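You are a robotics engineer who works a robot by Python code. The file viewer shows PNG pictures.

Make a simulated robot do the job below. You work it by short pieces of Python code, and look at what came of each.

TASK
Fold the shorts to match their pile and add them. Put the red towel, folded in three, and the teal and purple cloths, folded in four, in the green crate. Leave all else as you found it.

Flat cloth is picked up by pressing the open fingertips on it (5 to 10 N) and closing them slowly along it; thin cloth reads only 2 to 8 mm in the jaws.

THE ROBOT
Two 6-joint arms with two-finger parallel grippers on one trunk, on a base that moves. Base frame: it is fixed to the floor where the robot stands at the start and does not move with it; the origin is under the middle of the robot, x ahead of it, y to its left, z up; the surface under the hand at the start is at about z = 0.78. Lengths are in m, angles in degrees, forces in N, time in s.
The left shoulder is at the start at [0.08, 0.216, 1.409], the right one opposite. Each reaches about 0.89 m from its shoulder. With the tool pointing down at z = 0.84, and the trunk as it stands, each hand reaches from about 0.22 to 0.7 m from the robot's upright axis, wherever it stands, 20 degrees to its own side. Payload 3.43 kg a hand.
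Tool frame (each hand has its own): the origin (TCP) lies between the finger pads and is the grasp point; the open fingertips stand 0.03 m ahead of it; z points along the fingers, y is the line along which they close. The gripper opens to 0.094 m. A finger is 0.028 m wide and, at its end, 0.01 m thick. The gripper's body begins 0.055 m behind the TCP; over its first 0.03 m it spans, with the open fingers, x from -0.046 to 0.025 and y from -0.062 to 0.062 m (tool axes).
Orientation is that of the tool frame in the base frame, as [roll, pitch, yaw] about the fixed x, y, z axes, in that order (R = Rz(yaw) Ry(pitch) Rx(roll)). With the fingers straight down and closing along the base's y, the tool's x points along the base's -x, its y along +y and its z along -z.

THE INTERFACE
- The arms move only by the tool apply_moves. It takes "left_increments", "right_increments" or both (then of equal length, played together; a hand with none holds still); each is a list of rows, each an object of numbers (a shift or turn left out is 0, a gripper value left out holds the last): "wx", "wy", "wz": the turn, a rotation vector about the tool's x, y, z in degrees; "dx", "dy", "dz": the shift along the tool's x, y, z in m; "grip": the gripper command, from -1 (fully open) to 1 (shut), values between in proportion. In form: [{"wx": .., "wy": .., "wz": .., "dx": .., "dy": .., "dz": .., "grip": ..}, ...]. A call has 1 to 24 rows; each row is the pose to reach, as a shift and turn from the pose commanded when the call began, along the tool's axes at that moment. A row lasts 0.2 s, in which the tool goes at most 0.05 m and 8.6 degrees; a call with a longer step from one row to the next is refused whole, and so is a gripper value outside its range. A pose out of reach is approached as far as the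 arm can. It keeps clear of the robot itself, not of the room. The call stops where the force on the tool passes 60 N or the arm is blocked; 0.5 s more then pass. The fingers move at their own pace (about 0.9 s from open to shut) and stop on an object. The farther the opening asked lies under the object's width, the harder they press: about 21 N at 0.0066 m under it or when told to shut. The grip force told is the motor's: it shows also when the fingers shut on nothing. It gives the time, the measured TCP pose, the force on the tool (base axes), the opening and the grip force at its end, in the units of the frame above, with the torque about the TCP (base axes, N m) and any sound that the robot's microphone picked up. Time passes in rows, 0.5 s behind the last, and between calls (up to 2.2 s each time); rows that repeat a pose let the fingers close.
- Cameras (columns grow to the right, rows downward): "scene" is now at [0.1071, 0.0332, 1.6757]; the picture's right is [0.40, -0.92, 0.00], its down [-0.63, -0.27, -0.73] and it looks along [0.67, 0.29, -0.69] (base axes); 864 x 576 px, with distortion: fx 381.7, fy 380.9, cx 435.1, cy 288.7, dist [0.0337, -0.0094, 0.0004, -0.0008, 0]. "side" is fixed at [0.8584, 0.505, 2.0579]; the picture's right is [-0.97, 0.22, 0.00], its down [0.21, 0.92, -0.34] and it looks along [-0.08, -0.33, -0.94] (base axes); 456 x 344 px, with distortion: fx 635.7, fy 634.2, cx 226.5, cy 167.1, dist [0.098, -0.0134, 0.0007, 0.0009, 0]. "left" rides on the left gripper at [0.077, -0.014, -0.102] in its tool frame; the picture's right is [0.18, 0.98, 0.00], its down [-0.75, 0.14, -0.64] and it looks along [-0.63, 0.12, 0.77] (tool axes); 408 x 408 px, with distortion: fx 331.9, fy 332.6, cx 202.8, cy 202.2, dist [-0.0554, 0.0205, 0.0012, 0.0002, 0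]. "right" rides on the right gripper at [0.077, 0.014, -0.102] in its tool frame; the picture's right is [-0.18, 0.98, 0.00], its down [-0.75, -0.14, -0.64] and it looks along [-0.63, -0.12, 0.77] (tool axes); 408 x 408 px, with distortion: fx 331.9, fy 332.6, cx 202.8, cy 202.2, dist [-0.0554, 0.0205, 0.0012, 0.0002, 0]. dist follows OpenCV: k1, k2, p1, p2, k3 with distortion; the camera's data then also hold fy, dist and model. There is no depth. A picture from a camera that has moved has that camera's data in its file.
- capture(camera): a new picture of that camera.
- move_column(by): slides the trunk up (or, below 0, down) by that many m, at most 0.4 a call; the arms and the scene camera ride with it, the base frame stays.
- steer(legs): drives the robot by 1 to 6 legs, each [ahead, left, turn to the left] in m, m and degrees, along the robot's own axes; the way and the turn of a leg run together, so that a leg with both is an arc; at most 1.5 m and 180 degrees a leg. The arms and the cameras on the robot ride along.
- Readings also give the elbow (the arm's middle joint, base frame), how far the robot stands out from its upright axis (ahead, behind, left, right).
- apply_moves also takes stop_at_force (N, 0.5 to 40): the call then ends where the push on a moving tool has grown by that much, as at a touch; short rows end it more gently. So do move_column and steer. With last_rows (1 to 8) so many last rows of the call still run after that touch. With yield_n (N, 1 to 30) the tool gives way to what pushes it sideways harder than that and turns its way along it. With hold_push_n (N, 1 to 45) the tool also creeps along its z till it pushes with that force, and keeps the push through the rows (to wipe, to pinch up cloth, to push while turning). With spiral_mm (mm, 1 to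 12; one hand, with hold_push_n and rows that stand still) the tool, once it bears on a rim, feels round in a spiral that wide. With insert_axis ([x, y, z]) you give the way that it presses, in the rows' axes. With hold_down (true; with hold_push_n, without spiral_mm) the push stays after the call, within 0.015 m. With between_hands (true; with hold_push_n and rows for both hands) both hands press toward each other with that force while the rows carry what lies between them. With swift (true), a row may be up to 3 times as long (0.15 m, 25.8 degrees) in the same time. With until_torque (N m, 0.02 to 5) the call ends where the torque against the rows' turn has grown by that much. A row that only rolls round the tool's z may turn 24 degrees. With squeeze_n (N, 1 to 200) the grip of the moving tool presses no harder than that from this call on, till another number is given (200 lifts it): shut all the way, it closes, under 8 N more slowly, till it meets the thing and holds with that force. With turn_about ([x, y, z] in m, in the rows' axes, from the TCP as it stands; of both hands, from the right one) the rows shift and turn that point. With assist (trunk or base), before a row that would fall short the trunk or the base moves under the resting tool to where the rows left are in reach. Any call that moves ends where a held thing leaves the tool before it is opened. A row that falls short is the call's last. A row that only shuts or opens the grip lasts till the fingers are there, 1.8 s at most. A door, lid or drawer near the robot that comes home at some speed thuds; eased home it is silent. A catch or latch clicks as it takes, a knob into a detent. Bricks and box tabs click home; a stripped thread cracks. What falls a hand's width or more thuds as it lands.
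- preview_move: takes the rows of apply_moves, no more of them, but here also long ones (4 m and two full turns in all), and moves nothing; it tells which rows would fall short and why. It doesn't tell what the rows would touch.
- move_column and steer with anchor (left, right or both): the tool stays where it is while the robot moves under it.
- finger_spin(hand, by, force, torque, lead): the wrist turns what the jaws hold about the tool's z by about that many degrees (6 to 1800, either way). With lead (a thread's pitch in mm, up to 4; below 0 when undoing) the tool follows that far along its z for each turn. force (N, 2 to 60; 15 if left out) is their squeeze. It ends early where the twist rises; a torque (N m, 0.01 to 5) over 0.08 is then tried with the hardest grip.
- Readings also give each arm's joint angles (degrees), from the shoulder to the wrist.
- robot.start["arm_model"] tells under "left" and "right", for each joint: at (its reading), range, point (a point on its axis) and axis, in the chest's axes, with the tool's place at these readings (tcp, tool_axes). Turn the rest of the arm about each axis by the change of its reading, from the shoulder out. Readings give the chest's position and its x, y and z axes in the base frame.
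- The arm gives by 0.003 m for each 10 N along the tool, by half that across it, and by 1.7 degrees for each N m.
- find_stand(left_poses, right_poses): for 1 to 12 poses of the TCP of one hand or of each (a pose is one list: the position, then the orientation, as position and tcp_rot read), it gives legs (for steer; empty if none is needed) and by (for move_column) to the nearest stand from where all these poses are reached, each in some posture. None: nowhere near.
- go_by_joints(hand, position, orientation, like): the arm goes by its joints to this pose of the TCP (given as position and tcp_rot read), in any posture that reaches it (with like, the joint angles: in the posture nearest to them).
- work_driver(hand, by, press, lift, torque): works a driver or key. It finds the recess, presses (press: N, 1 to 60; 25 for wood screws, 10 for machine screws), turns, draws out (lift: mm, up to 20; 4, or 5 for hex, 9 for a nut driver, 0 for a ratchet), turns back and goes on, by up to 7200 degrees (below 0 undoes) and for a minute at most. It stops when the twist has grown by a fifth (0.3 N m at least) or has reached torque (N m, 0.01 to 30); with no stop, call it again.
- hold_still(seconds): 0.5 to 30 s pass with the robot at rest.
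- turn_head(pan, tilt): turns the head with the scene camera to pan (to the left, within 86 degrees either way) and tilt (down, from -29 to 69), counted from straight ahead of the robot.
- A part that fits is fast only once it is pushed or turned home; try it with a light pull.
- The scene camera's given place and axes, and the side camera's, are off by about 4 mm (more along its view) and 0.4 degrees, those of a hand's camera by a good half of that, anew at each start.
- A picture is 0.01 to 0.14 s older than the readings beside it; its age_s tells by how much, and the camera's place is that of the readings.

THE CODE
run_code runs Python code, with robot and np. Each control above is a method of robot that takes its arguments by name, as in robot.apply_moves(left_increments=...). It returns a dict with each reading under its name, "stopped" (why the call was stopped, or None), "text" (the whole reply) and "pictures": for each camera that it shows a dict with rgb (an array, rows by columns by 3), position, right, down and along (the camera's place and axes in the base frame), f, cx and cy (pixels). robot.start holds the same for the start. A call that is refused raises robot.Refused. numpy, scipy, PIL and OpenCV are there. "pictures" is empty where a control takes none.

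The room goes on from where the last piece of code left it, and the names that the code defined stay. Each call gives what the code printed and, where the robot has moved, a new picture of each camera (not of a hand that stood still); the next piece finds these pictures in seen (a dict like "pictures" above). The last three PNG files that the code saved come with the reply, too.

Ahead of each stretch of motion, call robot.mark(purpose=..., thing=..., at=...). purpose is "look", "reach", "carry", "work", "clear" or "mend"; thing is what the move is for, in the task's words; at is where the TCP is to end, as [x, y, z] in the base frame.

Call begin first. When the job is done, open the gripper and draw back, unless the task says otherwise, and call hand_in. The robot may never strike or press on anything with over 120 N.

Request:
begin()

```text
The code runs in /workdir/runs/start0.
t: 0.0
left_position: [0.5037, 0.3661, 0.9552]
left_tcp_rot: [180.0, 0.1, -180.0]
left_contact_force: [0.0, 0.0, 0.0]
left_ft_torque: [0.0, 0.0, 0.0]
left_opening: 0.094
left_grip_force: 0.1
left_joint angles: [19.6, 17.0, 0.0, 95.5, 0.1, -112.3, -19.5]
left_elbow: [0.213, 0.263, 1.073]
right_position: [0.5715, -0.1091, 0.9963]
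right_tcp_rot: [-180.0, 0.0, -180.0]
right_contact_force: [0.0, 0.0, 0.0]
right_ft_torque: [0.0, 0.0, 0.0]
right_opening: 0.094
right_grip_force: 0.0
right_joint angles: [-12.2, 27.1, 0.0, 87.4, 0.0, -114.5, 12.2]
right_elbow: [0.274, -0.174, 1.103]
trunk travel left (down, up): [-0.74, 0.1]
robot x, y, heading: [-0.0, 0.0023, -0.1]
stands out: [0.62, 0.33, 0.43, 0.3]
chest position: [0.0004, 0.0001, 1.4089]
chest axes: [[1.0, 0.0, -0.0003], [0.0, 1.0, -0.0001], [0.0003, 0.0001, 1.0]]
head pan, tilt: [23.3, 43.3]
at 0 s; pictures: scene, right, left, side
```

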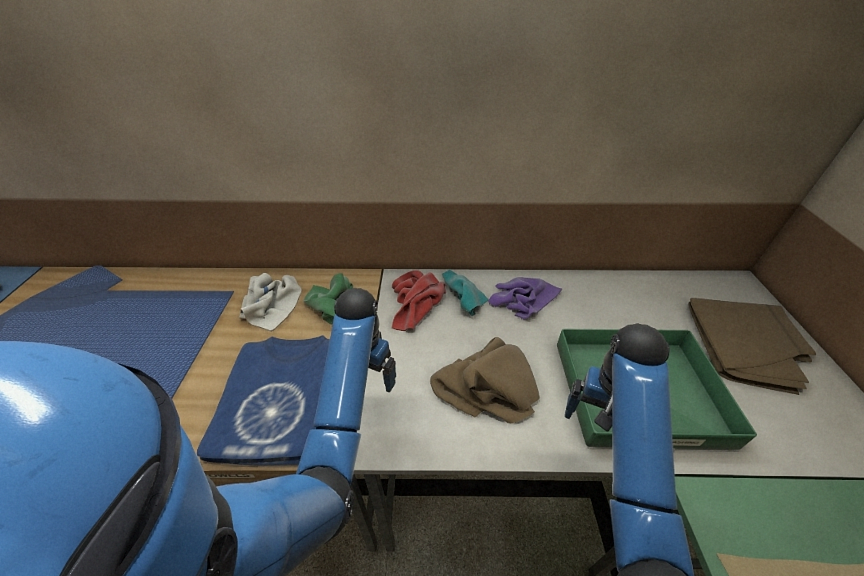

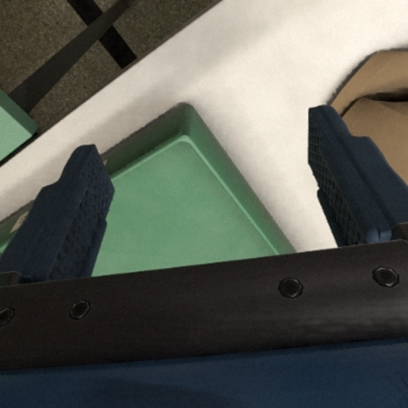

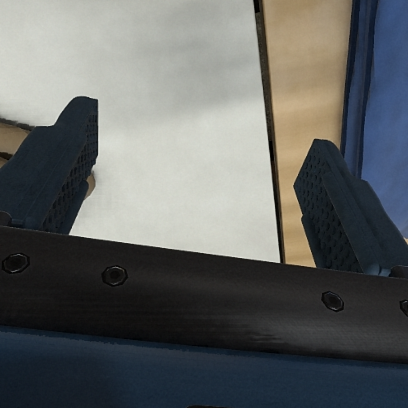

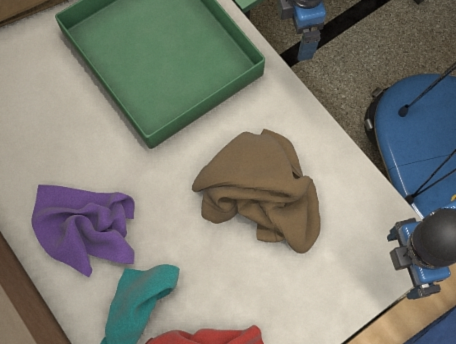

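```python
import os, json
print(os.getcwd(), os.listdir('.'))
print(robot.start.keys())
for k,v in robot.start['pictures'].items():
    print(k, {a:(b if a!='rgb' else b.shape) for a,b in v.items()})
print(robot.start['arm_model'])
print([a for a in dir(robot) if not a.startswith('_')])
```

```text
/workdir/runs/start0 ['now.json', '.link', '.new', '.mark', '.shown', 'printed.txt', 'pics']
dict_keys(['stopped', 'text', 't', 'left_position', 'left_tcp_rot', 'left_contact_force', 'left_ft_torque', 'left_opening', 'left_grip_force', 'left_joint angles', 'left_elbow', 'right_position', 'right_tcp_rot', 'right_contact_force', 'right_ft_torque', 'right_opening', 'right_grip_force', 'right_joint angles', 'right_elbow', 'trunk travel left (down, up)', 'robot x, y, heading', 'stands out', 'chest position', 'chest axes', 'head pan, tilt', 'pictures', 'arm_model'])
scene {'position': array([0.1071, 0.0332, 1.6757]), 'right': array([ 0.3958, -0.9184,  0.    ]), 'down': array([-0.6297, -0.2713, -0.7279]), 'along': array([ 0.6685,  0.2881, -0.6857]), 'f': 381.7, 'cx': 435.1, 'cy': 288.7, 'fy': 380.9, 'dist': array([ 0.0337, -0.0094,  0.0004, -0.0008,  0.    ]), 'model': 'radial', 'age_s': 0.136, 'rgb': (576, 864, 3)}
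right {'position': array([ 0.4938, -0.0941,  1.099 ]), 'right': array([1.835e-01, 9.830e-01, 8.000e-04]), 'down': array([ 0.7532, -0.1411,  0.6425]), 'along': array([ 0.6316, -0.1173, -0.7663]), 'f': 331.9, 'cx': 202.8, 'cy': 202.2, 'fy': 332.6, 'dist': array([-0.0554,  0.0205,  0.0012,  0.0002,  0.    ]), 'model': 'radial', 'age_s': 0.115, 'rgb': (408, 408, 3)}
left {'position': array([0.4262, 0.3515, 1.0577]), 'right': array([-0.185 ,  0.9828, -0.    ]), 'down': array([0.7516, 0.1415, 0.6442]), 'along': array([ 0.6332,  0.1192, -0.7649]), 'f': 331.9, 'cx': 202.8, 'cy': 202.2, 'fy': 332.6, 'dist': array([-0.0554,  0.0205,  0.0012,  0.0002,  0.    ]), 'model': 'radial', 'age_s': 0.12, 'rgb': (408, 408, 3)}
side {'position': array([0.8584, 0.505 , 2.0579]), 'right': array([-0.9748,  0.2229,  0.    ]), 'down': array([ 0.2098,  0.9174, -0.3382]), 'along': array([-0.0754, -0.3297, -0.9411]), 'f': 635.7, 'cx': 226.5, 'cy': 167.1, 'fy': 634.2, 'dist': array([ 0.098 , -0.0134,  0.0007,  0.0009,  0.    ]), 'model': 'radial', 'age_s': 0.128, 'rgb': (344, 456, 3)}
{'left': {'at': [19.58, 16.99, 0.0, 95.49, 0.05, -112.34, -19.55], 'range': [[-107.0, 107.0], [-66.0, 124.0], [0.0, 0.0], [2.0, 147.0], [-164.0, 164.0], [-115.0, 115.0], [-172.0, 172.0]], 'point': [[0.0796, 0.2155, 0.1021], [0.0796, 0.2156, 0.0002], [0.1096, 0.2262, -0.1037], [0.2129, 0.2629, -0.3355], [0.3147, 0.2991, -0.3308], [0.5026, 0.366, -0.2482], [0.5028, 0.366, -0.3182]], 'axis': [[-0.0003, -0.0001, 1.0], [0.3351, -0.9422, 0.0], [0.0, 0.0, 0.0], [0.3351, -0.9422, 0.0], [-0.8705, -0.3096, -0.3827], [0.3348, -0.9423, 0.0009], [-0.0029, -0.0001, 1.0]], 'slides': [False, False, False, False, False, False, False], 'tcp': [0.5032, 0.366, -0.4532], 'tool_axes': [[-1.0, -0.0002, -0.0029], [-0.0002, 1.0, 0.0001], [0.0029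, 0.0001, -1.0]]}, 'right': {'at': [-12.23, 27.14, 0.0, 87.4, 0.0, -114.52, 12.23], 'range': [[-107.0, 107.0], [-66.0, 124.0], [0.0, 0.0], [2.0, 147.0], [-164.0, 164.0], [-115.0, 115.0], [-172.0, 172.0]], 'point': [[0.0796, -0.2157, 0.1021], [0.0796, -0.2157, 0.0002], [0.1281, -0.2052, -0.0965], [0.2735, -0.1737, -0.3054], [0.3789, -0.1509, -0.2968], [0.5708, -0.1092, -0.2071], [0.5709, -0.1092, -0.2771]], 'axis': [[0.0003, 0.0001, -1.0], [0.2118, -0.9773, 0.0], [0.0, 0.0, 0.0], [0.2118, -0.9773, 0.0], [0.8889, 0.1927, 0.4155], [0.2118, -0.9773, 0.0], [0.0006, 0.0002, -1.0]], 'slides': [False, False, False, False, False, False, False], 'tcp': [0.5709, -0.1092, -0.4121], 'tool_axes': [[-1.0, 0.0001, -0.0006], [0.0001, 1.0, 0.0002], [0.0006, 0.0002, -1.0]]}}
['Refused', 'start']
at 0 s; pictures: none, as the robot has not moved
```

```python
import cv2
from PIL import Image
from scipy.spatial.transform import Rotation as Rot
def Kof(p): return np.array([[p['f'],0,p['cx']],[0,p['fy'],p['cy']],[0,0,1.]])
def ray(p,uv):
    uv=np.array(uv,float).reshape(-1,1,2)
    n=cv2.undistortPoints(uv,Kof(p),np.array(p['dist'],float)).reshape(-1,2)
    d=n[:,0:1]*p['right']+n[:,1:2]*p['down']+p['along']
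    return d
def bp(p,uv,z=0.78):
    d=ray(p,uv); t=(z-p['position'][2])/d[:,2]
    r=p['position']+d*t[:,None]
    return r if np.ndim(uv)>1 else r[0]
def proj(p,P):
    P=np.array(P,float).reshape(-1,3)-p['position']
    c=np.stack([P@p['right'],P@p['down'],P@p['along']],1)
    uv,_=cv2.projectPoints(c,np.zeros(3),np.zeros(3),Kof(p),np.array(p['dist'],float))
    return uv.reshape(-1,2)
def tri(p1,uv1,p2,uv2):
    d1=ray(p1,uv1)[0]; d2=ray(p2,uv2)[0]
    A=np.stack([d1,-d2],1); t=np.linalg.lstsq(A,p2['position']-p1['position'],rcond=None)[0]
    a=p1['position']+d1*t[0]; b=p2['position']+d2*t[1]
    return (a+b)/2,np.linalg.norm(a-b)
def crop(p,box,s=4,name='crop.png'):
    im=Image.fromarray(p['rgb']).crop(box); im=im.resize((im.width*s,im.height*s),Image.BICUBIC); im.save(name)
S0=robot.start['pictures']
sc=S0['scene']; sd=S0['side']
crop(sc,(660,270,864,420),6,'a.png')
crop(sc,(370,250,600,440),5,'b.png')
crop(sd,(0,0,456,344),3,'c.png')
for uv in [(383,269),(751,271),(354,471),(864,478),(676,476)]:
    print(uv,bp(sc,uv))
print([m for m in ['apply_moves','capture','steer','mark'] if hasattr(robot,m)])
```

```text
(383, 269) [1.00140942 0.6238339  0.78      ]
(751, 271) [ 1.50749454 -0.58111817  0.78      ]
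(354, 471) [0.35617334 0.33959849 0.78      ]
(864, 478) [ 0.7957565 -0.6992093  0.78     ]
(676, 476) [ 0.63367123 -0.32386236  0.78      ]
['apply_moves', 'capture', 'steer', 'mark']
at 0 s; pictures: a.png, b.png, c.png
```

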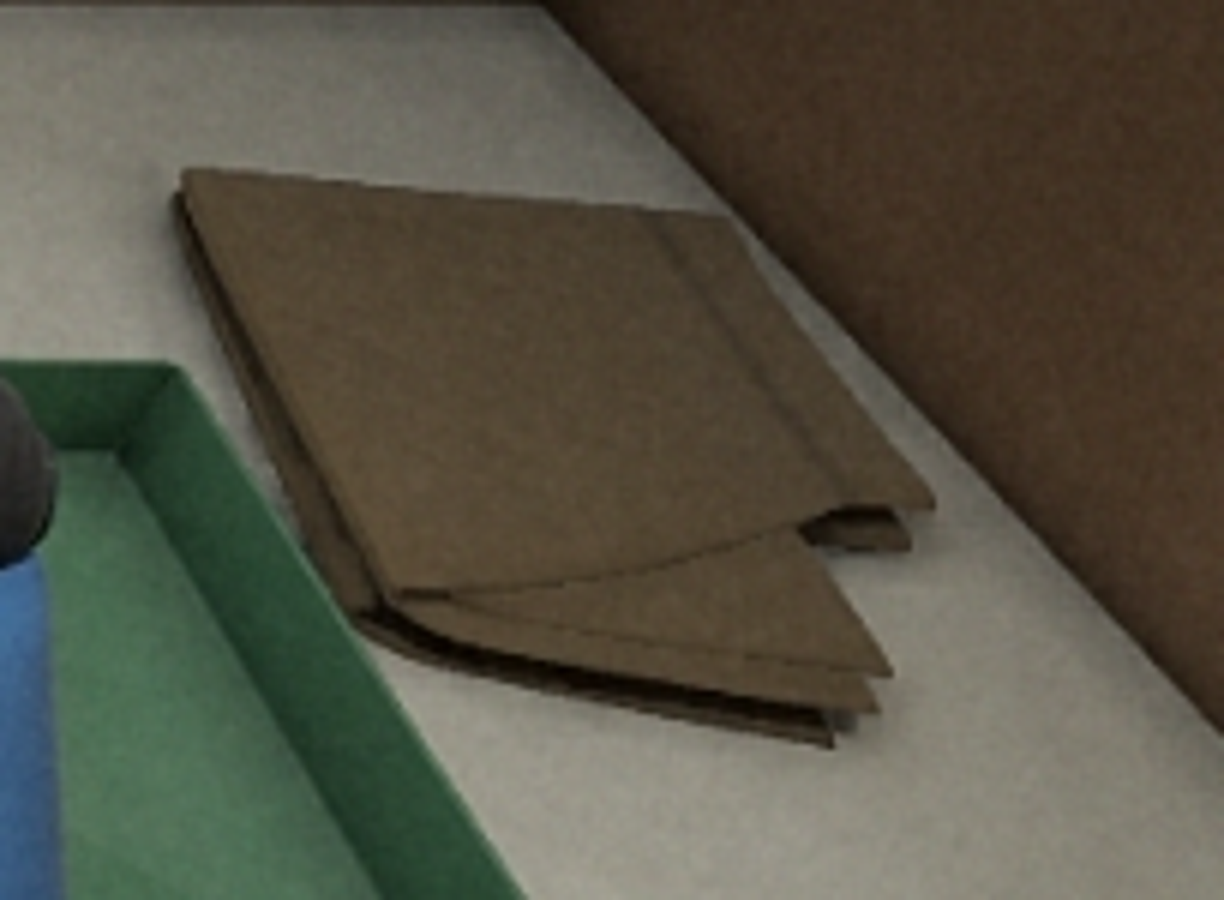

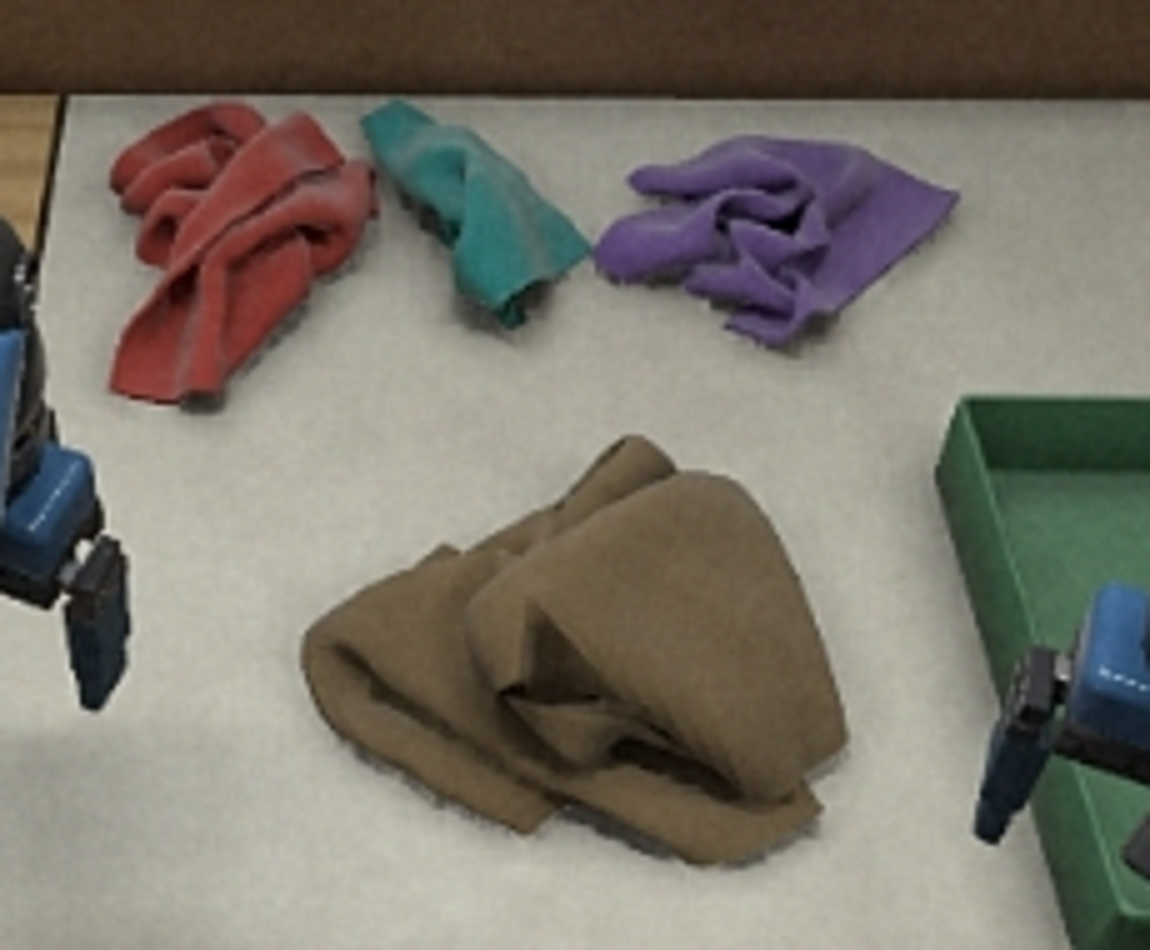

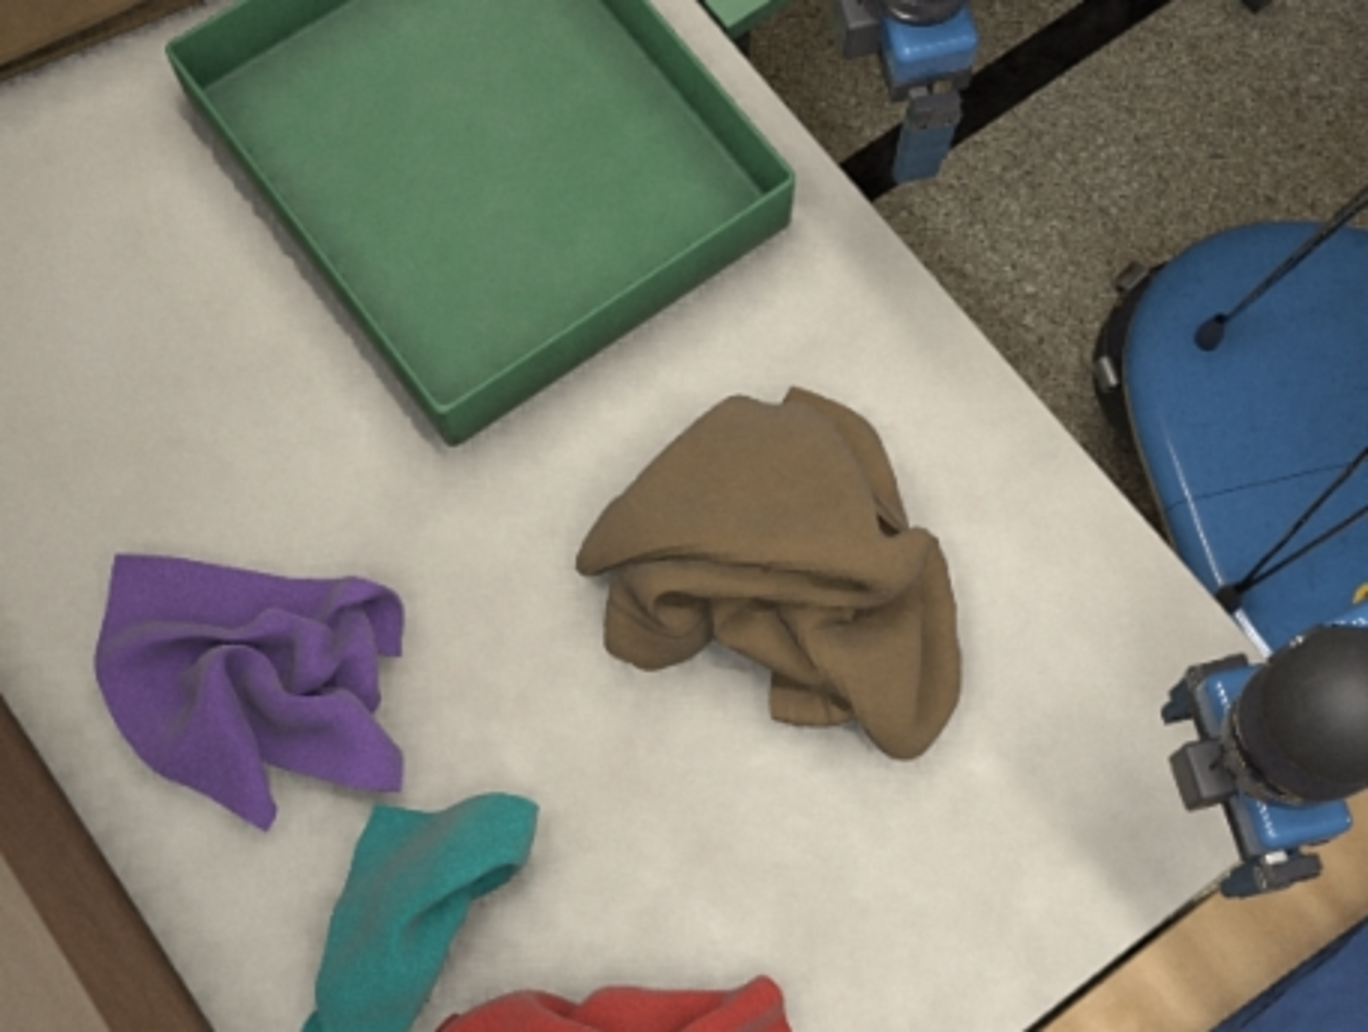

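```python
TH=np.radians(22.9)
U=np.array([np.cos(TH),np.sin(TH),0]); V=np.array([-np.sin(TH),np.cos(TH),0]); Z=np.array([0,0,1.])
RT=np.stack([U,V,Z],1)
def T2B(p): return RT@np.array(p,float)
def B2T(p): return np.array(p,float)@RT
def bpt(p,uv,z=0.78): return B2T(bp(p,uv,z))
def ortho(p,u0,u1,v0,v1,z=0.78,res=0.001,name='o.png',grid=0.05,gain=1.0,marks=None):
    # picture: up = +u, left = +v
    us=np.arange(u1,u0,-res); vs=np.arange(v1,v0,-res)
    UU,VV=np.meshgrid(us,vs,indexing='ij')
    P=UU[...,None]*U+VV[...,None]*V+z*Z
    Q=P.reshape(-1,3)-p['position']
    x=Q@p['right']; y=Q@p['down']; w=Q@p['along']
    bad=w<0.01; w=np.where(bad,1,w); x=x/w; y=y/w
    k1,k2,p1,p2,k3=p['dist']; r2=x*x+y*y; rad=1+k1*r2+k2*r2*r2
    xd=x*rad+2*p1*x*y+p2*(r2+2*x*x); yd=y*rad+p1*(r2+2*y*y)+2*p2*x*y
    mx=(p['f']*xd+p['cx']); my=(p['fy']*yd+p['cy']); mx[bad|(r2>2.5)]=-10
    im=cv2.remap(p['rgb'],mx.reshape(UU.shape).astype('f4'),my.reshape(UU.shape).astype('f4'),cv2.INTER_CUBIC)
    im=np.clip(im.astype(float)*gain,0,255).astype('u1')
    if grid:
        ov=im.copy()
        for g in np.arange(np.ceil(u0/grid)*grid,u1,grid):
            r=int(round((u1-g)/res)); cv2.line(ov,(0,r),(im.shape[1],r),(255,255,0),1)
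        for g in np.arange(np.ceil(v0/grid)*grid,v1,grid):
            c=int(round((v1-g)/res)); cv2.line(ov,(c,0),(c,im.shape[0]),(255,255,0),1)
        im=cv2.addWeighted(im,0.8,ov,0.2,0)
        for g in np.arange(np.ceil(u0/grid)*grid,u1,grid):
            r=int(round((u1-g)/res)); cv2.putText(im,'%.2f'%g,(0,r-2),0,0.4,(255,255,0),1)
        for g in np.arange(np.ceil(v0/grid)*grid,v1,grid):
            c=int(round((v1-g)/res)); cv2.putText(im,'%.2f'%g,(c+1,12),0,0.38,(255,255,0),1)
    if marks is not None:
        for m in marks:
            cv2.circle(im,(int((v1-m[1])/res),int((u1-m[0])/res)),4,(0,255,255),1)
    if name: Image.fromarray(im).save(name)
    return im
ortho(sc,0.1,1.2,-1.15,0.45,res=0.00115,name='a.png',grid=0.1,gain=1.3)
ortho(sd,0.4,1.2,-0.75,0.25,res=0.0008,name='b.png',grid=0.1)
# triangulate
pairs={'purple corner':((370+960/5,250+193/5),(116/3,555/3)),
'crate far left top':((370+962/5,250+398/5),(441/3,410/3)),
'crate far right top':((660+176/6,270+364/6),(166/3,46/3)),
'shorts corner':((370+822/5,250+808/5),(791/3,387/3)),
'crate near left top':((592,432),(795/3,174/3))}
for k,(a,b) in pairs.items():
    P,e=tri(sc,np.array(a)-0.5,sd,np.array(b)-0.5); print(k,B2T(P).round(3),round(e,4))
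```

```text
purple corner [ 1.062 -0.435  0.787] 0.0045
crate far left top [ 0.827 -0.369  0.848] 0.0067
crate far right top [ 0.83  -0.726  0.844] 0.0081
shorts corner [ 0.605 -0.26   0.79 ] 0.008
crate near left top [ 0.523 -0.367  0.853] 0.0162
at 0 s; pictures: a.png, b.png
```

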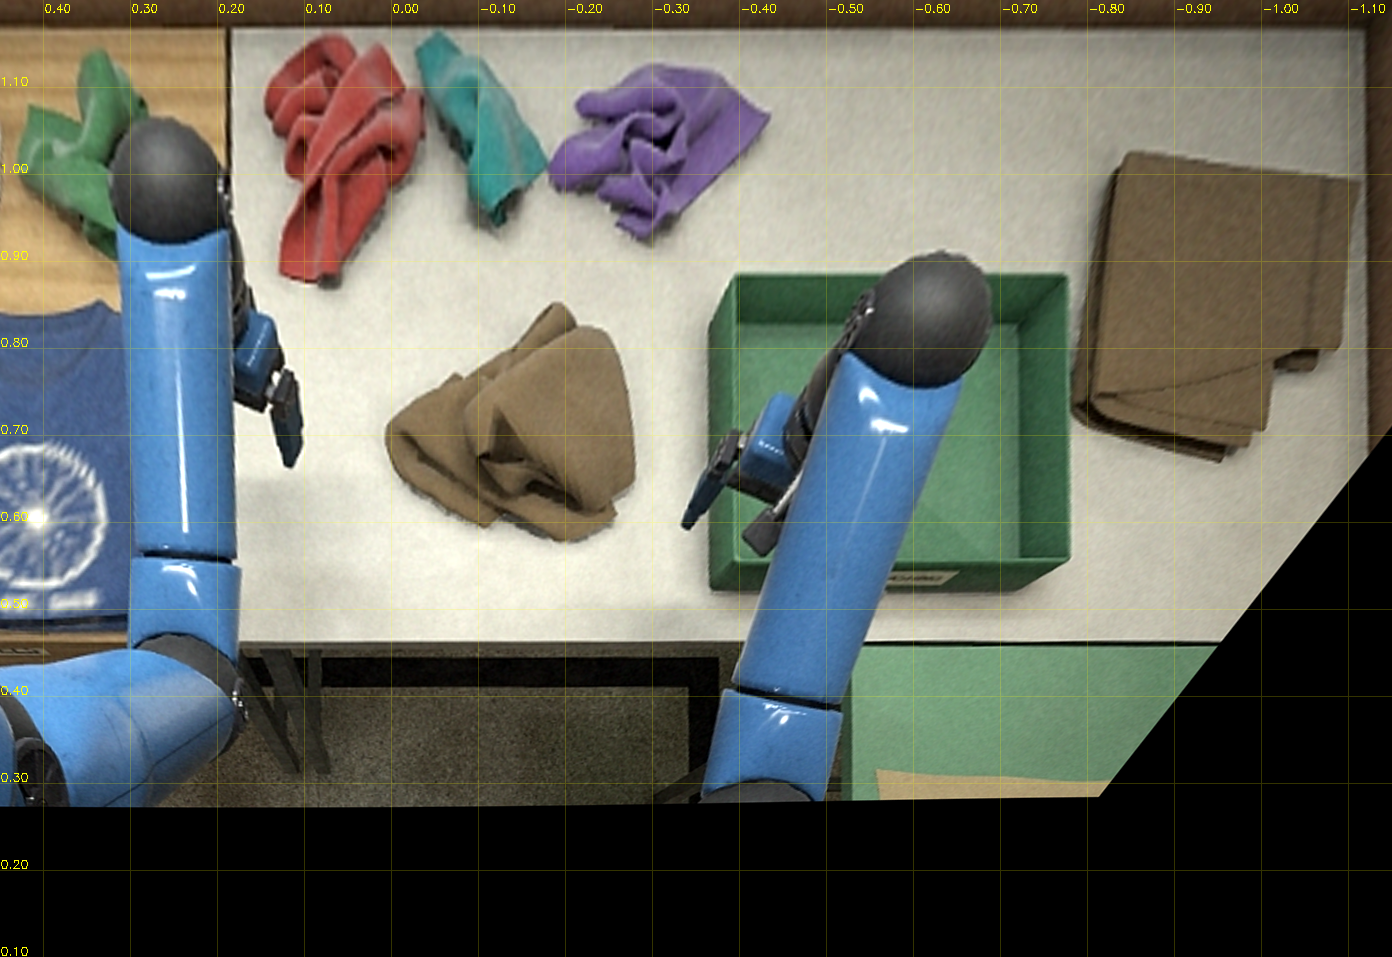

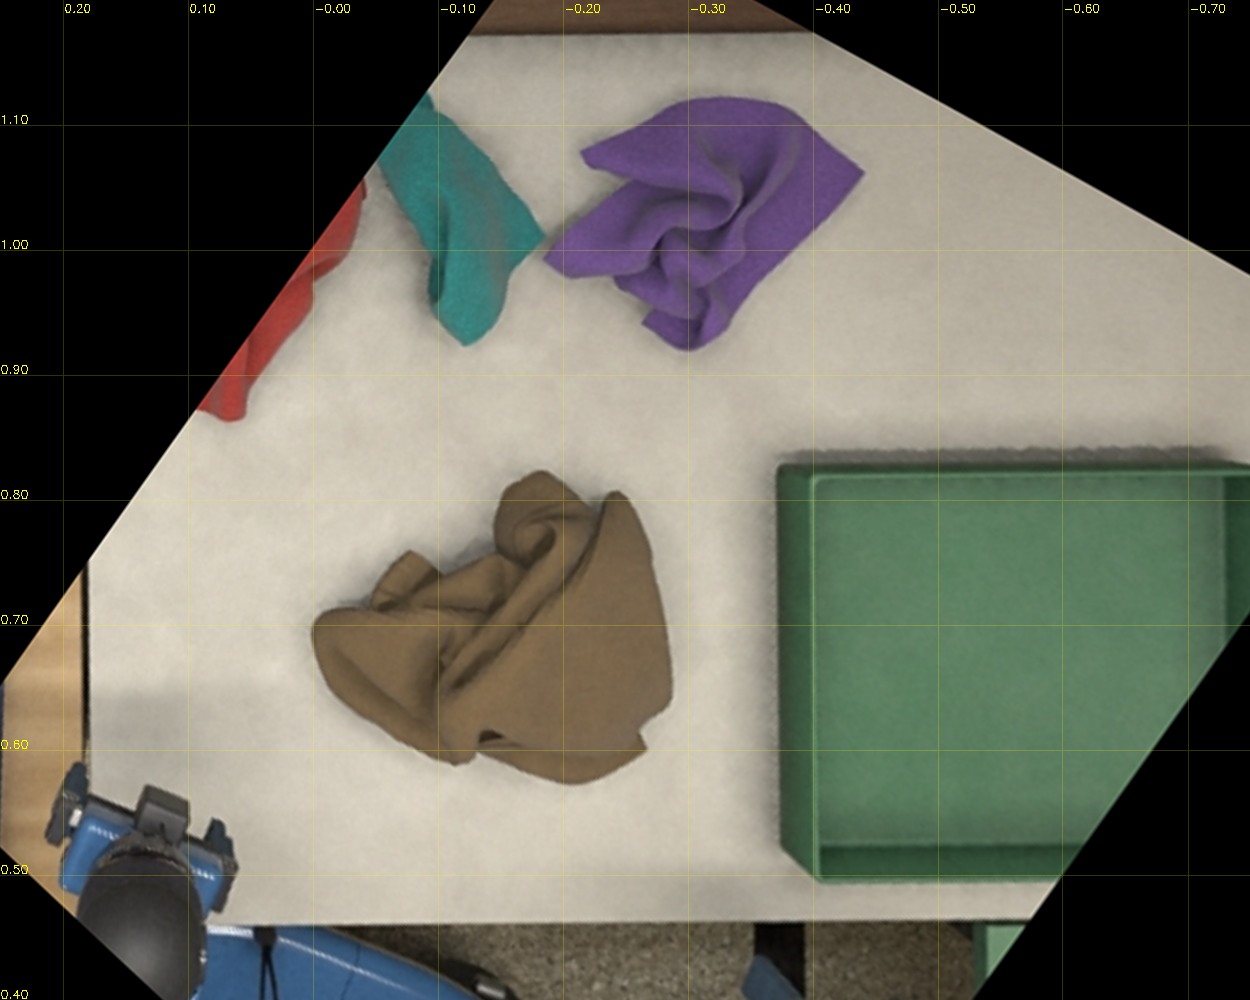

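```python
robot.mark(purpose="look",thing="the pile of shorts and the room beside the table",at=[0.5715,-0.1091,0.9963])
r=robot.turn_head(pan=-35,tilt=52)
print(r['text'])
```

```text
t: 1.7
left_position: [0.5037, 0.3661, 0.9552]
left_tcp_rot: [180.0, 0.1, -180.0]
left_contact_force: [0.0, 0.0, -0.1]
left_ft_torque: [-0.01, 0.0, -0.01]
left_opening: 0.094
left_grip_force: 0.0
left_joint angles: [19.6, 17.0, 0.0, 95.5, 0.1, -112.3, -19.5]
left_elbow: [0.213, 0.263, 1.073]
right_position: [0.5715, -0.1091, 0.9963]
right_tcp_rot: [-180.0, 0.0, -180.0]
right_contact_force: [0.0, 0.0, 0.4]
right_ft_torque: [0.02, 0.04, -0.03]
right_opening: 0.094
right_grip_force: 0.0
right_joint angles: [-12.2, 27.1, 0.0, 87.4, 0.0, -114.5, 12.2]
right_elbow: [0.274, -0.174, 1.103]
trunk travel left (down, up): [-0.74, 0.1]
robot x, y, heading: [-0.0, 0.0023, -0.1]
stands out: [0.62, 0.33, 0.43, 0.3]
chest position: [0.0003, 0.0001, 1.4089]
chest axes: [[1.0, 0.0, -0.0002], [0.0, 1.0, -0.0001], [0.0002, 0.0001, 1.0]]
head pan, tilt: [-35.0, 52.0]
at 2 s; pictures: scene, side
```

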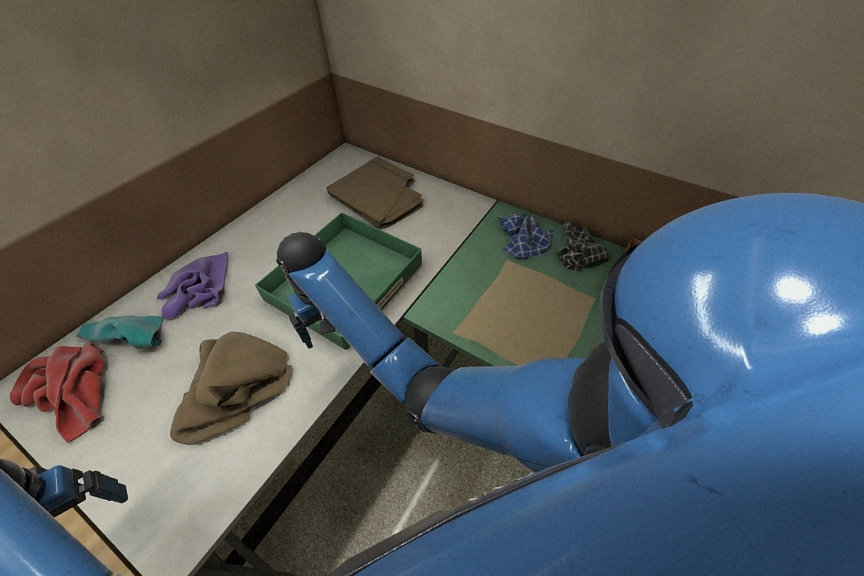

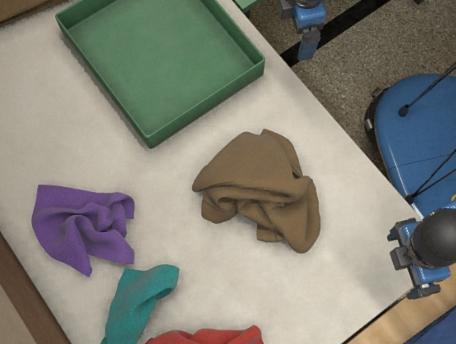

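```python
def cap(cam,n=6):
    ims=[]
    for i in range(n):
        r=robot.capture(camera=cam); p=r['pictures'][cam]; ims.append(p['rgb'].astype(float))
    p=dict(p); p['rgb']=np.clip(np.mean(ims,0)+0.5,0,255).astype('u1'); return p
s1=cap('scene',8)
def cropg(p,box,s=4,name='crop.png',gain=1.0,gamma=1.0):
    a=np.clip((p['rgb']/255.*gain),0,1)**gamma*255
    im=Image.fromarray(a.astype('u1')).crop(box); im=im.resize((int(im.width*s),int(im.height*s)),Image.LANCZOS)
    if name: im.save(name)
    return im
cropg(s1,(315,140,440,240),10,'a.png',gain=1.8)
ortho(s1,-0.2,1.2,-1.2,0.3,res=0.0012,name='b.png',grid=0.1,gain=1.3)
cropg(s1,(155,315,310,455),7,'c.png',gain=1.6)
```

```text
at 2 s; pictures: a.png, b.png, c.png
```

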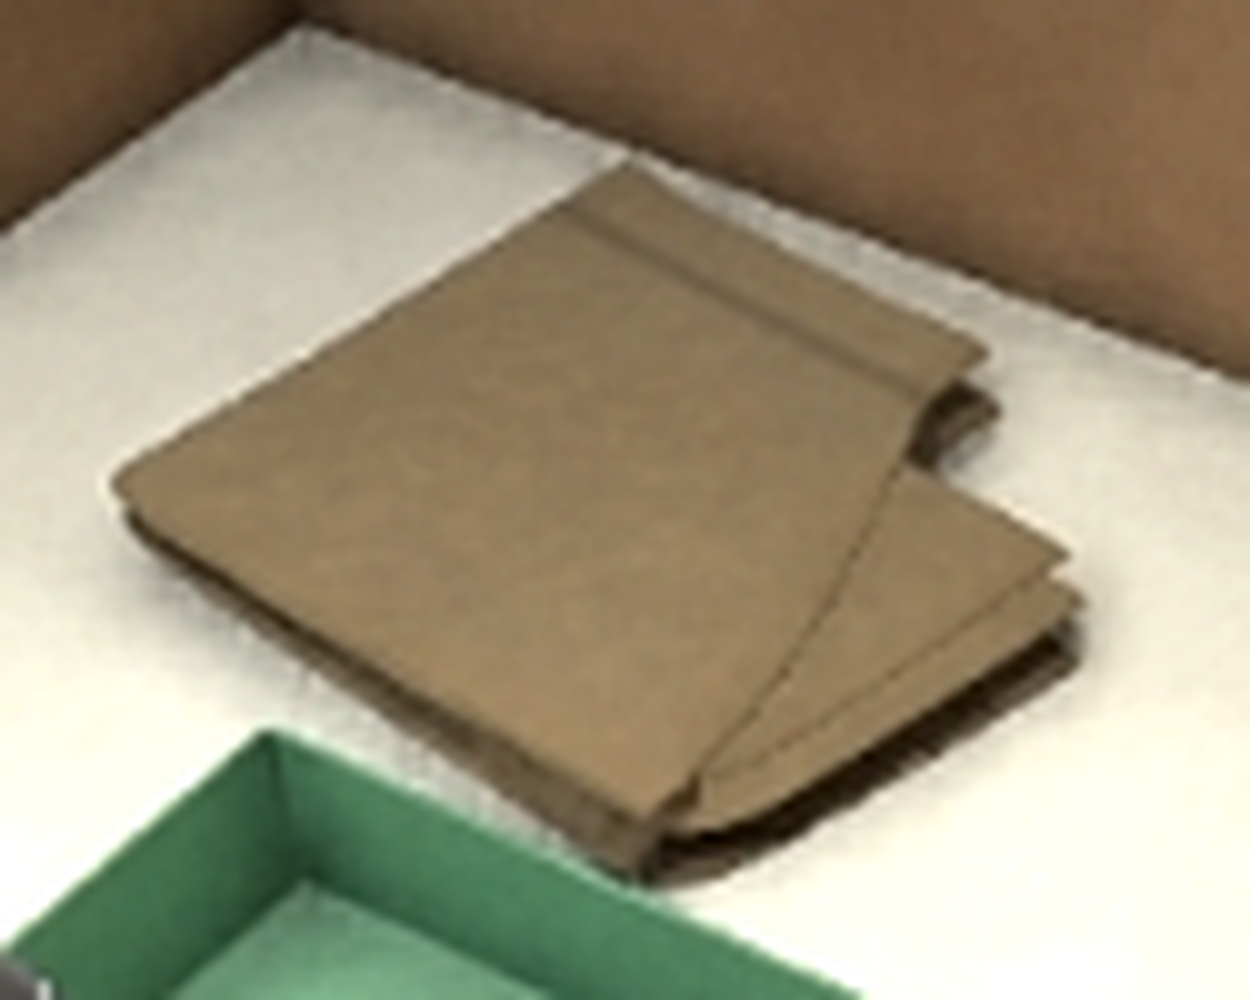

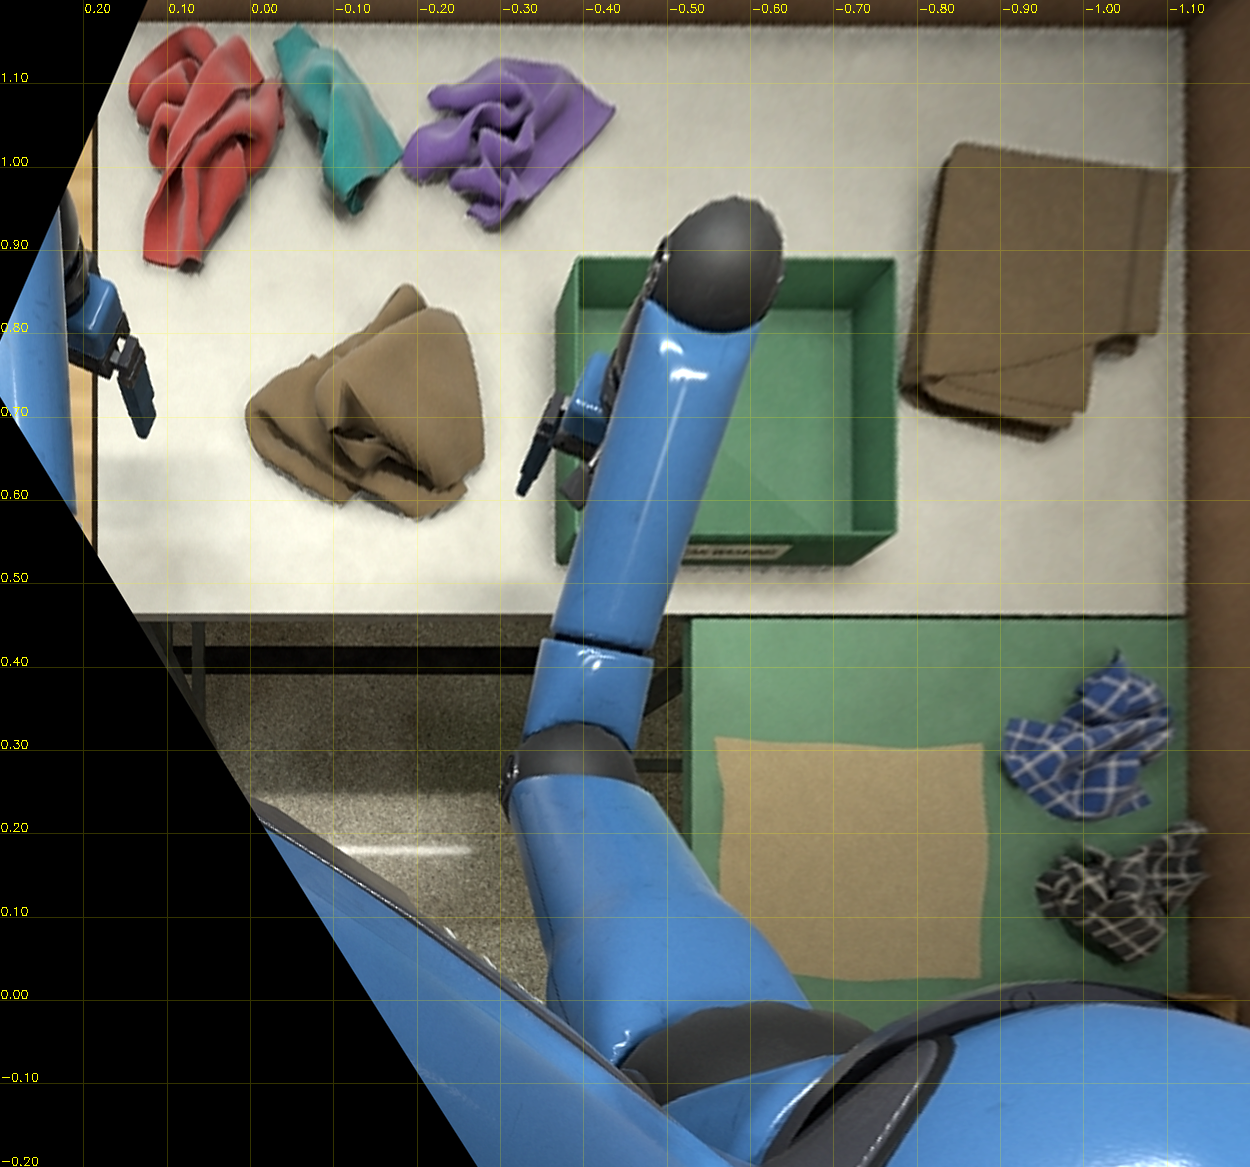

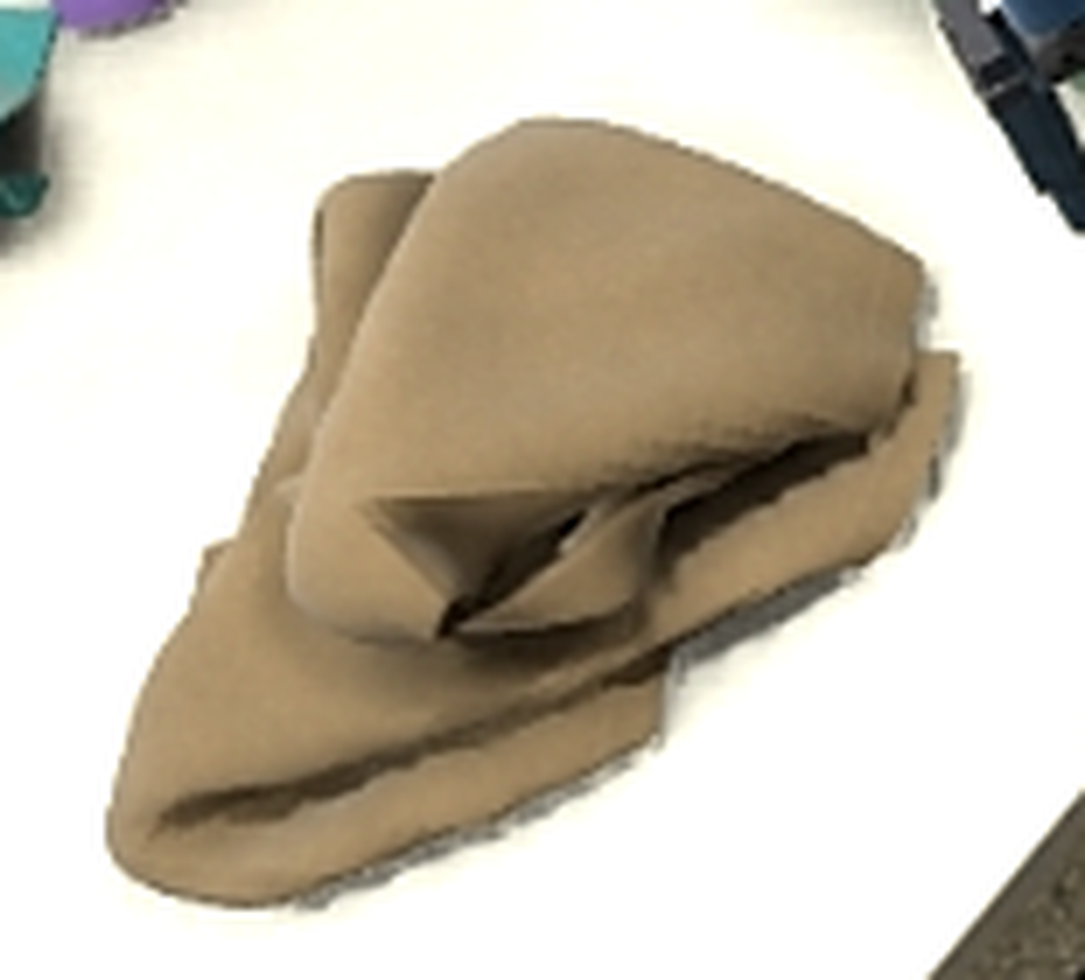

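```python
def toolR(yaw=0,tilt=0,tdir=None):
    # table frame. yaw 0: camera side (+x) toward the robot (-u), fingers close along v. tilt: fingers lean toward tdir (deg from +u)
    R0=Rot.from_euler('z',yaw,degrees=True).as_matrix()@np.diag([-1,1,-1.])
    if tdir is None: tdir=yaw
    d=np.array([np.cos(np.radians(tdir)),np.sin(np.radians(tdir)),0])
    ax=np.cross([0,0,-1.],d)
    return Rot.from_rotvec(ax*np.radians(tilt)).as_matrix()@R0
def poseB(p,R): return list(map(float,T2B(p)))+list(map(float,Rot.from_matrix(RT@R).as_euler('xyz',degrees=True)))
print(poseB([0.5,0,0.9],toolR(-22.9)))
for name,kw in {
 'R centre vertical':dict(right_poses=[poseB([0.85,-0.92,0.85],toolR(-45))]),
 'R centre tilt45':dict(right_poses=[poseB([0.85,-0.92,0.85],toolR(-45,45))]),
 'R far tilt60':dict(right_poses=[poseB([0.96,-1.05,0.87],toolR(-45,60))]),
 'both fold edge':dict(right_poses=[poseB([0.75,-0.82,0.85],toolR(-45,45))],left_poses=[poseB([0.96,-0.84,0.85],toolR(-55,45))]),
 'both waist edge':dict(right_poses=[poseB([0.78,-1.03,0.85],toolR(-45,60))],left_poses=[poseB([0.95,-1.03,0.85],toolR(-55,60))]),
 'red':dict(left_poses=[poseB([1.05,0.05,0.81],toolR(0))]),
 'purple':dict(right_poses=[poseB([1.06,-0.42,0.81],toolR(0))]),
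}.items():
    try:
        r=robot.find_stand(**kw); print(name, r['text'])
    except Exception as e: print(name,'ERR',e)
```

```text
[0.46059270278286063, 0.19456197507010312, 0.9, 180.0, 0.0, 180.0]
R centre vertical legs: None
by: None
R centre tilt45 legs: [[0.375, -0.075, 0.0], [0.0, 0.0, 15.0]]
by: -0.3
R far tilt60 legs: None
by: None
both fold edge legs: None
by: None
both waist edge legs: None
by: None
red legs: [[0.3, 0.0, 0.0], [0.0, 0.0, -30.0]]
by: -0.2
purple legs: [[0.3, 0.0, 0.0], [0.0, 0.0, 60.0]]
by: -0.3
at 2 s; pictures: scene, side
```

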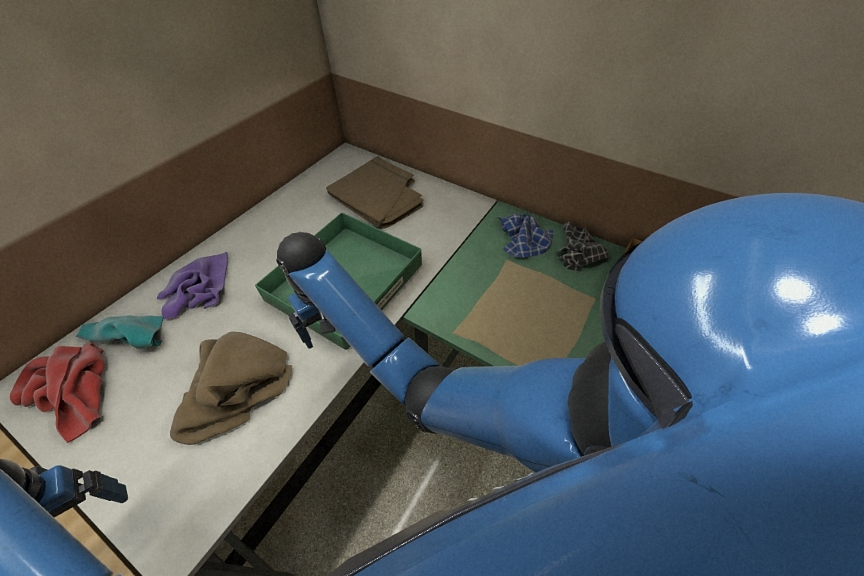

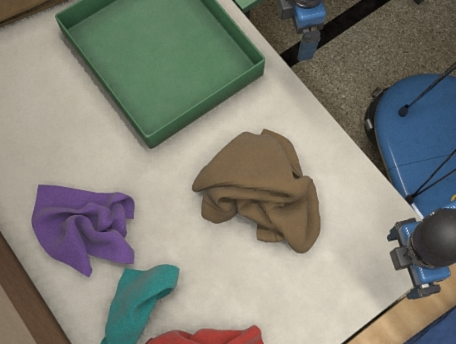

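```python
AM=robot.start['arm_model']
def fk(hand,q,all=False):
    m=AM[hand]; R=np.eye(3); t=np.zeros(3); pts=[]
    for i in range(7):
        a=np.array(m['axis'][i]); p=np.array(m['point'][i]); pts.append(R@p+t)
        if i==2: continue
        Ri=Rot.from_rotvec(a/np.linalg.norm(a)*np.radians(q[i]-m['at'][i])).as_matrix()
        t=t+R@(p-Ri@p); R=R@Ri
    P=R@np.array(m['tcp'])+t; Rt=R@np.array(m['tool_axes']).T
    return (P,Rt,pts) if all else (P,Rt)
for h in ['left','right']:
    for e in [2,10,20,30,60,90,147]:
        P,R,pts=fk(h,[0,0,0,e,0,0,0],True); print(h,e,P.round(3),pts[3].round(3),pts[5].round(3),np.linalg.norm(pts[5]-pts[1]).round(4))
    print(R.round(2))
def fs(**kw):
    r=robot.find_stand(**kw)
    if r['legs'] is None: return None
    x,y,h=cur_base()
    for a,l,t in r['legs']:
        c,s=np.cos(np.radians(h)),np.sin(np.radians(h)); x+=a*c-l*s; y+=a*s+l*c; h+=t
    return (B2T([x,y,0])[:2].round(3).tolist(),round(h-22.9,1),r['by'])
LAST=dict(r=robot.start)
def cur_base(): return LAST['r']['robot x, y, heading']
for hand in ['right','left']:
  for p in [(0.75,-0.82),(0.96,-0.84),(0.85,-0.92),(0.78,-1.03),(0.87,-1.03),(0.95,-1.03)]:
    for tilt in [0,30,55,75]:
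        print(hand,p,tilt,fs(**{hand+'_poses':[poseB([p[0],p[1],0.86],toolR(-48,tilt))]}))
```

```text
left 2 [ 0.098  0.216 -0.886] [ 0.117  0.216 -0.362] [ 0.091  0.216 -0.681] 0.6811
left 10 [ 0.171  0.216 -0.883] [ 0.117  0.216 -0.362] [ 0.136  0.216 -0.681] 0.6838
left 20 [ 0.261  0.216 -0.866] [ 0.117  0.216 -0.362] [ 0.191  0.216 -0.673] 0.6825
left 30 [ 0.346  0.216 -0.833] [ 0.117  0.216 -0.362] [ 0.244  0.216 -0.656] 0.676
left 60 [ 0.551  0.216 -0.655] [ 0.117  0.216 -0.362] [ 0.373  0.216 -0.553] 0.6262
left 90 [ 0.639  0.216 -0.399] [ 0.117  0.216 -0.362] [ 0.434  0.216 -0.399] 0.5341
left 147 [0.432 0.216 0.056] [ 0.117  0.216 -0.362] [ 0.321  0.216 -0.116] 0.2676
[[ 0.84  0.    0.54]
 [-0.    1.   -0.  ]
 [-0.54 -0.    0.84]]
right 2 [ 0.098 -0.216 -0.886] [ 0.117 -0.216 -0.362] [ 0.091 -0.216 -0.681] 0.6812
right 10 [ 0.171 -0.216 -0.883] [ 0.117 -0.216 -0.362] [ 0.136 -0.216 -0.681] 0.6839
right 20 [ 0.261 -0.216 -0.866] [ 0.117 -0.216 -0.362] [ 0.191 -0.216 -0.673] 0.6826
right 30 [ 0.346 -0.216 -0.833] [ 0.117 -0.216 -0.362] [ 0.244 -0.216 -0.656] 0.6761
right 60 [ 0.551 -0.216 -0.655] [ 0.117 -0.216 -0.362] [ 0.373 -0.216 -0.553] 0.6263
right 90 [ 0.639 -0.216 -0.399] [ 0.117 -0.216 -0.362] [ 0.434 -0.216 -0.399] 0.5342
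right 147 [ 0.432 -0.216  0.056] [ 0.117 -0.216 -0.362] [ 0.321 -0.216 -0.116] 0.2676
[[ 0.84 -0.    0.54]
 [ 0.    1.   -0.  ]
 [-0.54  0.    0.84]]
right (0.75, -0.82) 0 ([0.317, -0.213], 7.0, -0.1)
right (0.75, -0.82) 30 ([0.317, -0.213], -23.0, -0.1)
right (0.75, -0.82) 55 ([0.248, -0.184], -23.0, -0.2)
right (0.75, -0.82) 75 ([0.248, -0.184], -23.0, -0.2)
right (0.96, -0.84) 0 None
right (0.96, -0.84) 30 ([0.317, -0.213], 7.0, -0.3)
right (0.96, -0.84) 55 ([0.317, -0.213], 7.0, -0.3)
right (0.96, -0.84) 75 ([0.317, -0.213], -8.0, -0.4)
right (0.85, -0.92) 0 None
right (0.85, -0.92) 30 ([0.317, -0.213], 7.0, -0.3)
right (0.85, -0.92) 55 ([0.317, -0.213], -8.0, -0.3)
right (0.85, -0.92) 75 ([0.317, -0.213], -23.0, -0.4)
right (0.78, -1.03) 0 None
right (0.78, -1.03) 30 ([0.317, -0.213], -8.0, -0.3)
right (0.78, -1.03) 55 ([0.317, -0.213], -8.0, -0.4)
right (0.78, -1.03) 75 ([0.317, -0.213], -8.0, -0.4)
right (0.87, -1.03) 0 None
right (0.87, -1.03) 30 None
right (0.87, -1.03) 55 ([0.317, -0.213], 7.0, -0.4)
right (0.87, -1.03) 75 ([0.317, -0.213], 7.0, -0.5)
right (0.95, -1.03) 0 None
right (0.95, -1.03) 30 None
right (0.95, -1.03) 55 ([0.317, -0.213], 7.0, -0.4)
right (0.95, -1.03) 75 ([0.317, -0.213], 7.0, -0.5)
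left (0.75, -0.82) 0 ([0.317, -0.213], -83.0, -0.2)
left (0.75, -0.82) 30 ([0.12, -0.293], -83.0, -0.2)
left (0.75, -0.82) 55 ([0.091, -0.362], -53.0, -0.3)
left (0.75, -0.82) 75 ([0.091, -0.362], -38.0, -0.4)
left (0.96, -0.84) 0 None
left (0.96, -0.84) 30 ([0.317, -0.213], -83.0, -0.3)
left (0.96, -0.84) 55 ([0.317, -0.213], -83.0, -0.4)
left (0.96, -0.84) 75 ([0.317, -0.213], -83.0, -0.3)
left (0.85, -0.92) 0 None
left (0.85, -0.92) 30 ([0.218, -0.253], -113.0, -0.3)
left (0.85, -0.92) 55 ([0.218, -0.253], -113.0, -0.3)
left (0.85, -0.92) 75 ([0.218, -0.253], -83.0, -0.4)
left (0.78, -1.03) 0 None
left (0.78, -1.03) 30 None
left (0.78, -1.03) 55 ([0.091, -0.362], -113.0, -0.4)
left (0.78, -1.03) 75 ([0.218, -0.253], -113.0, -0.4)
left (0.87, -1.03) 0 None
left (0.87, -1.03) 30 None
left (0.87, -1.03) 55 ([0.218, -0.253], -113.0, -0.4)
left (0.87, -1.03) 75 ([0.218, -0.253], -113.0, -0.5)
left (0.95, -1.03) 0 None
left (0.95, -1.03) 30 None
left (0.95, -1.03) 55 None
left (0.95, -1.03) 75 None
at 2 s; pictures: scene, side
```

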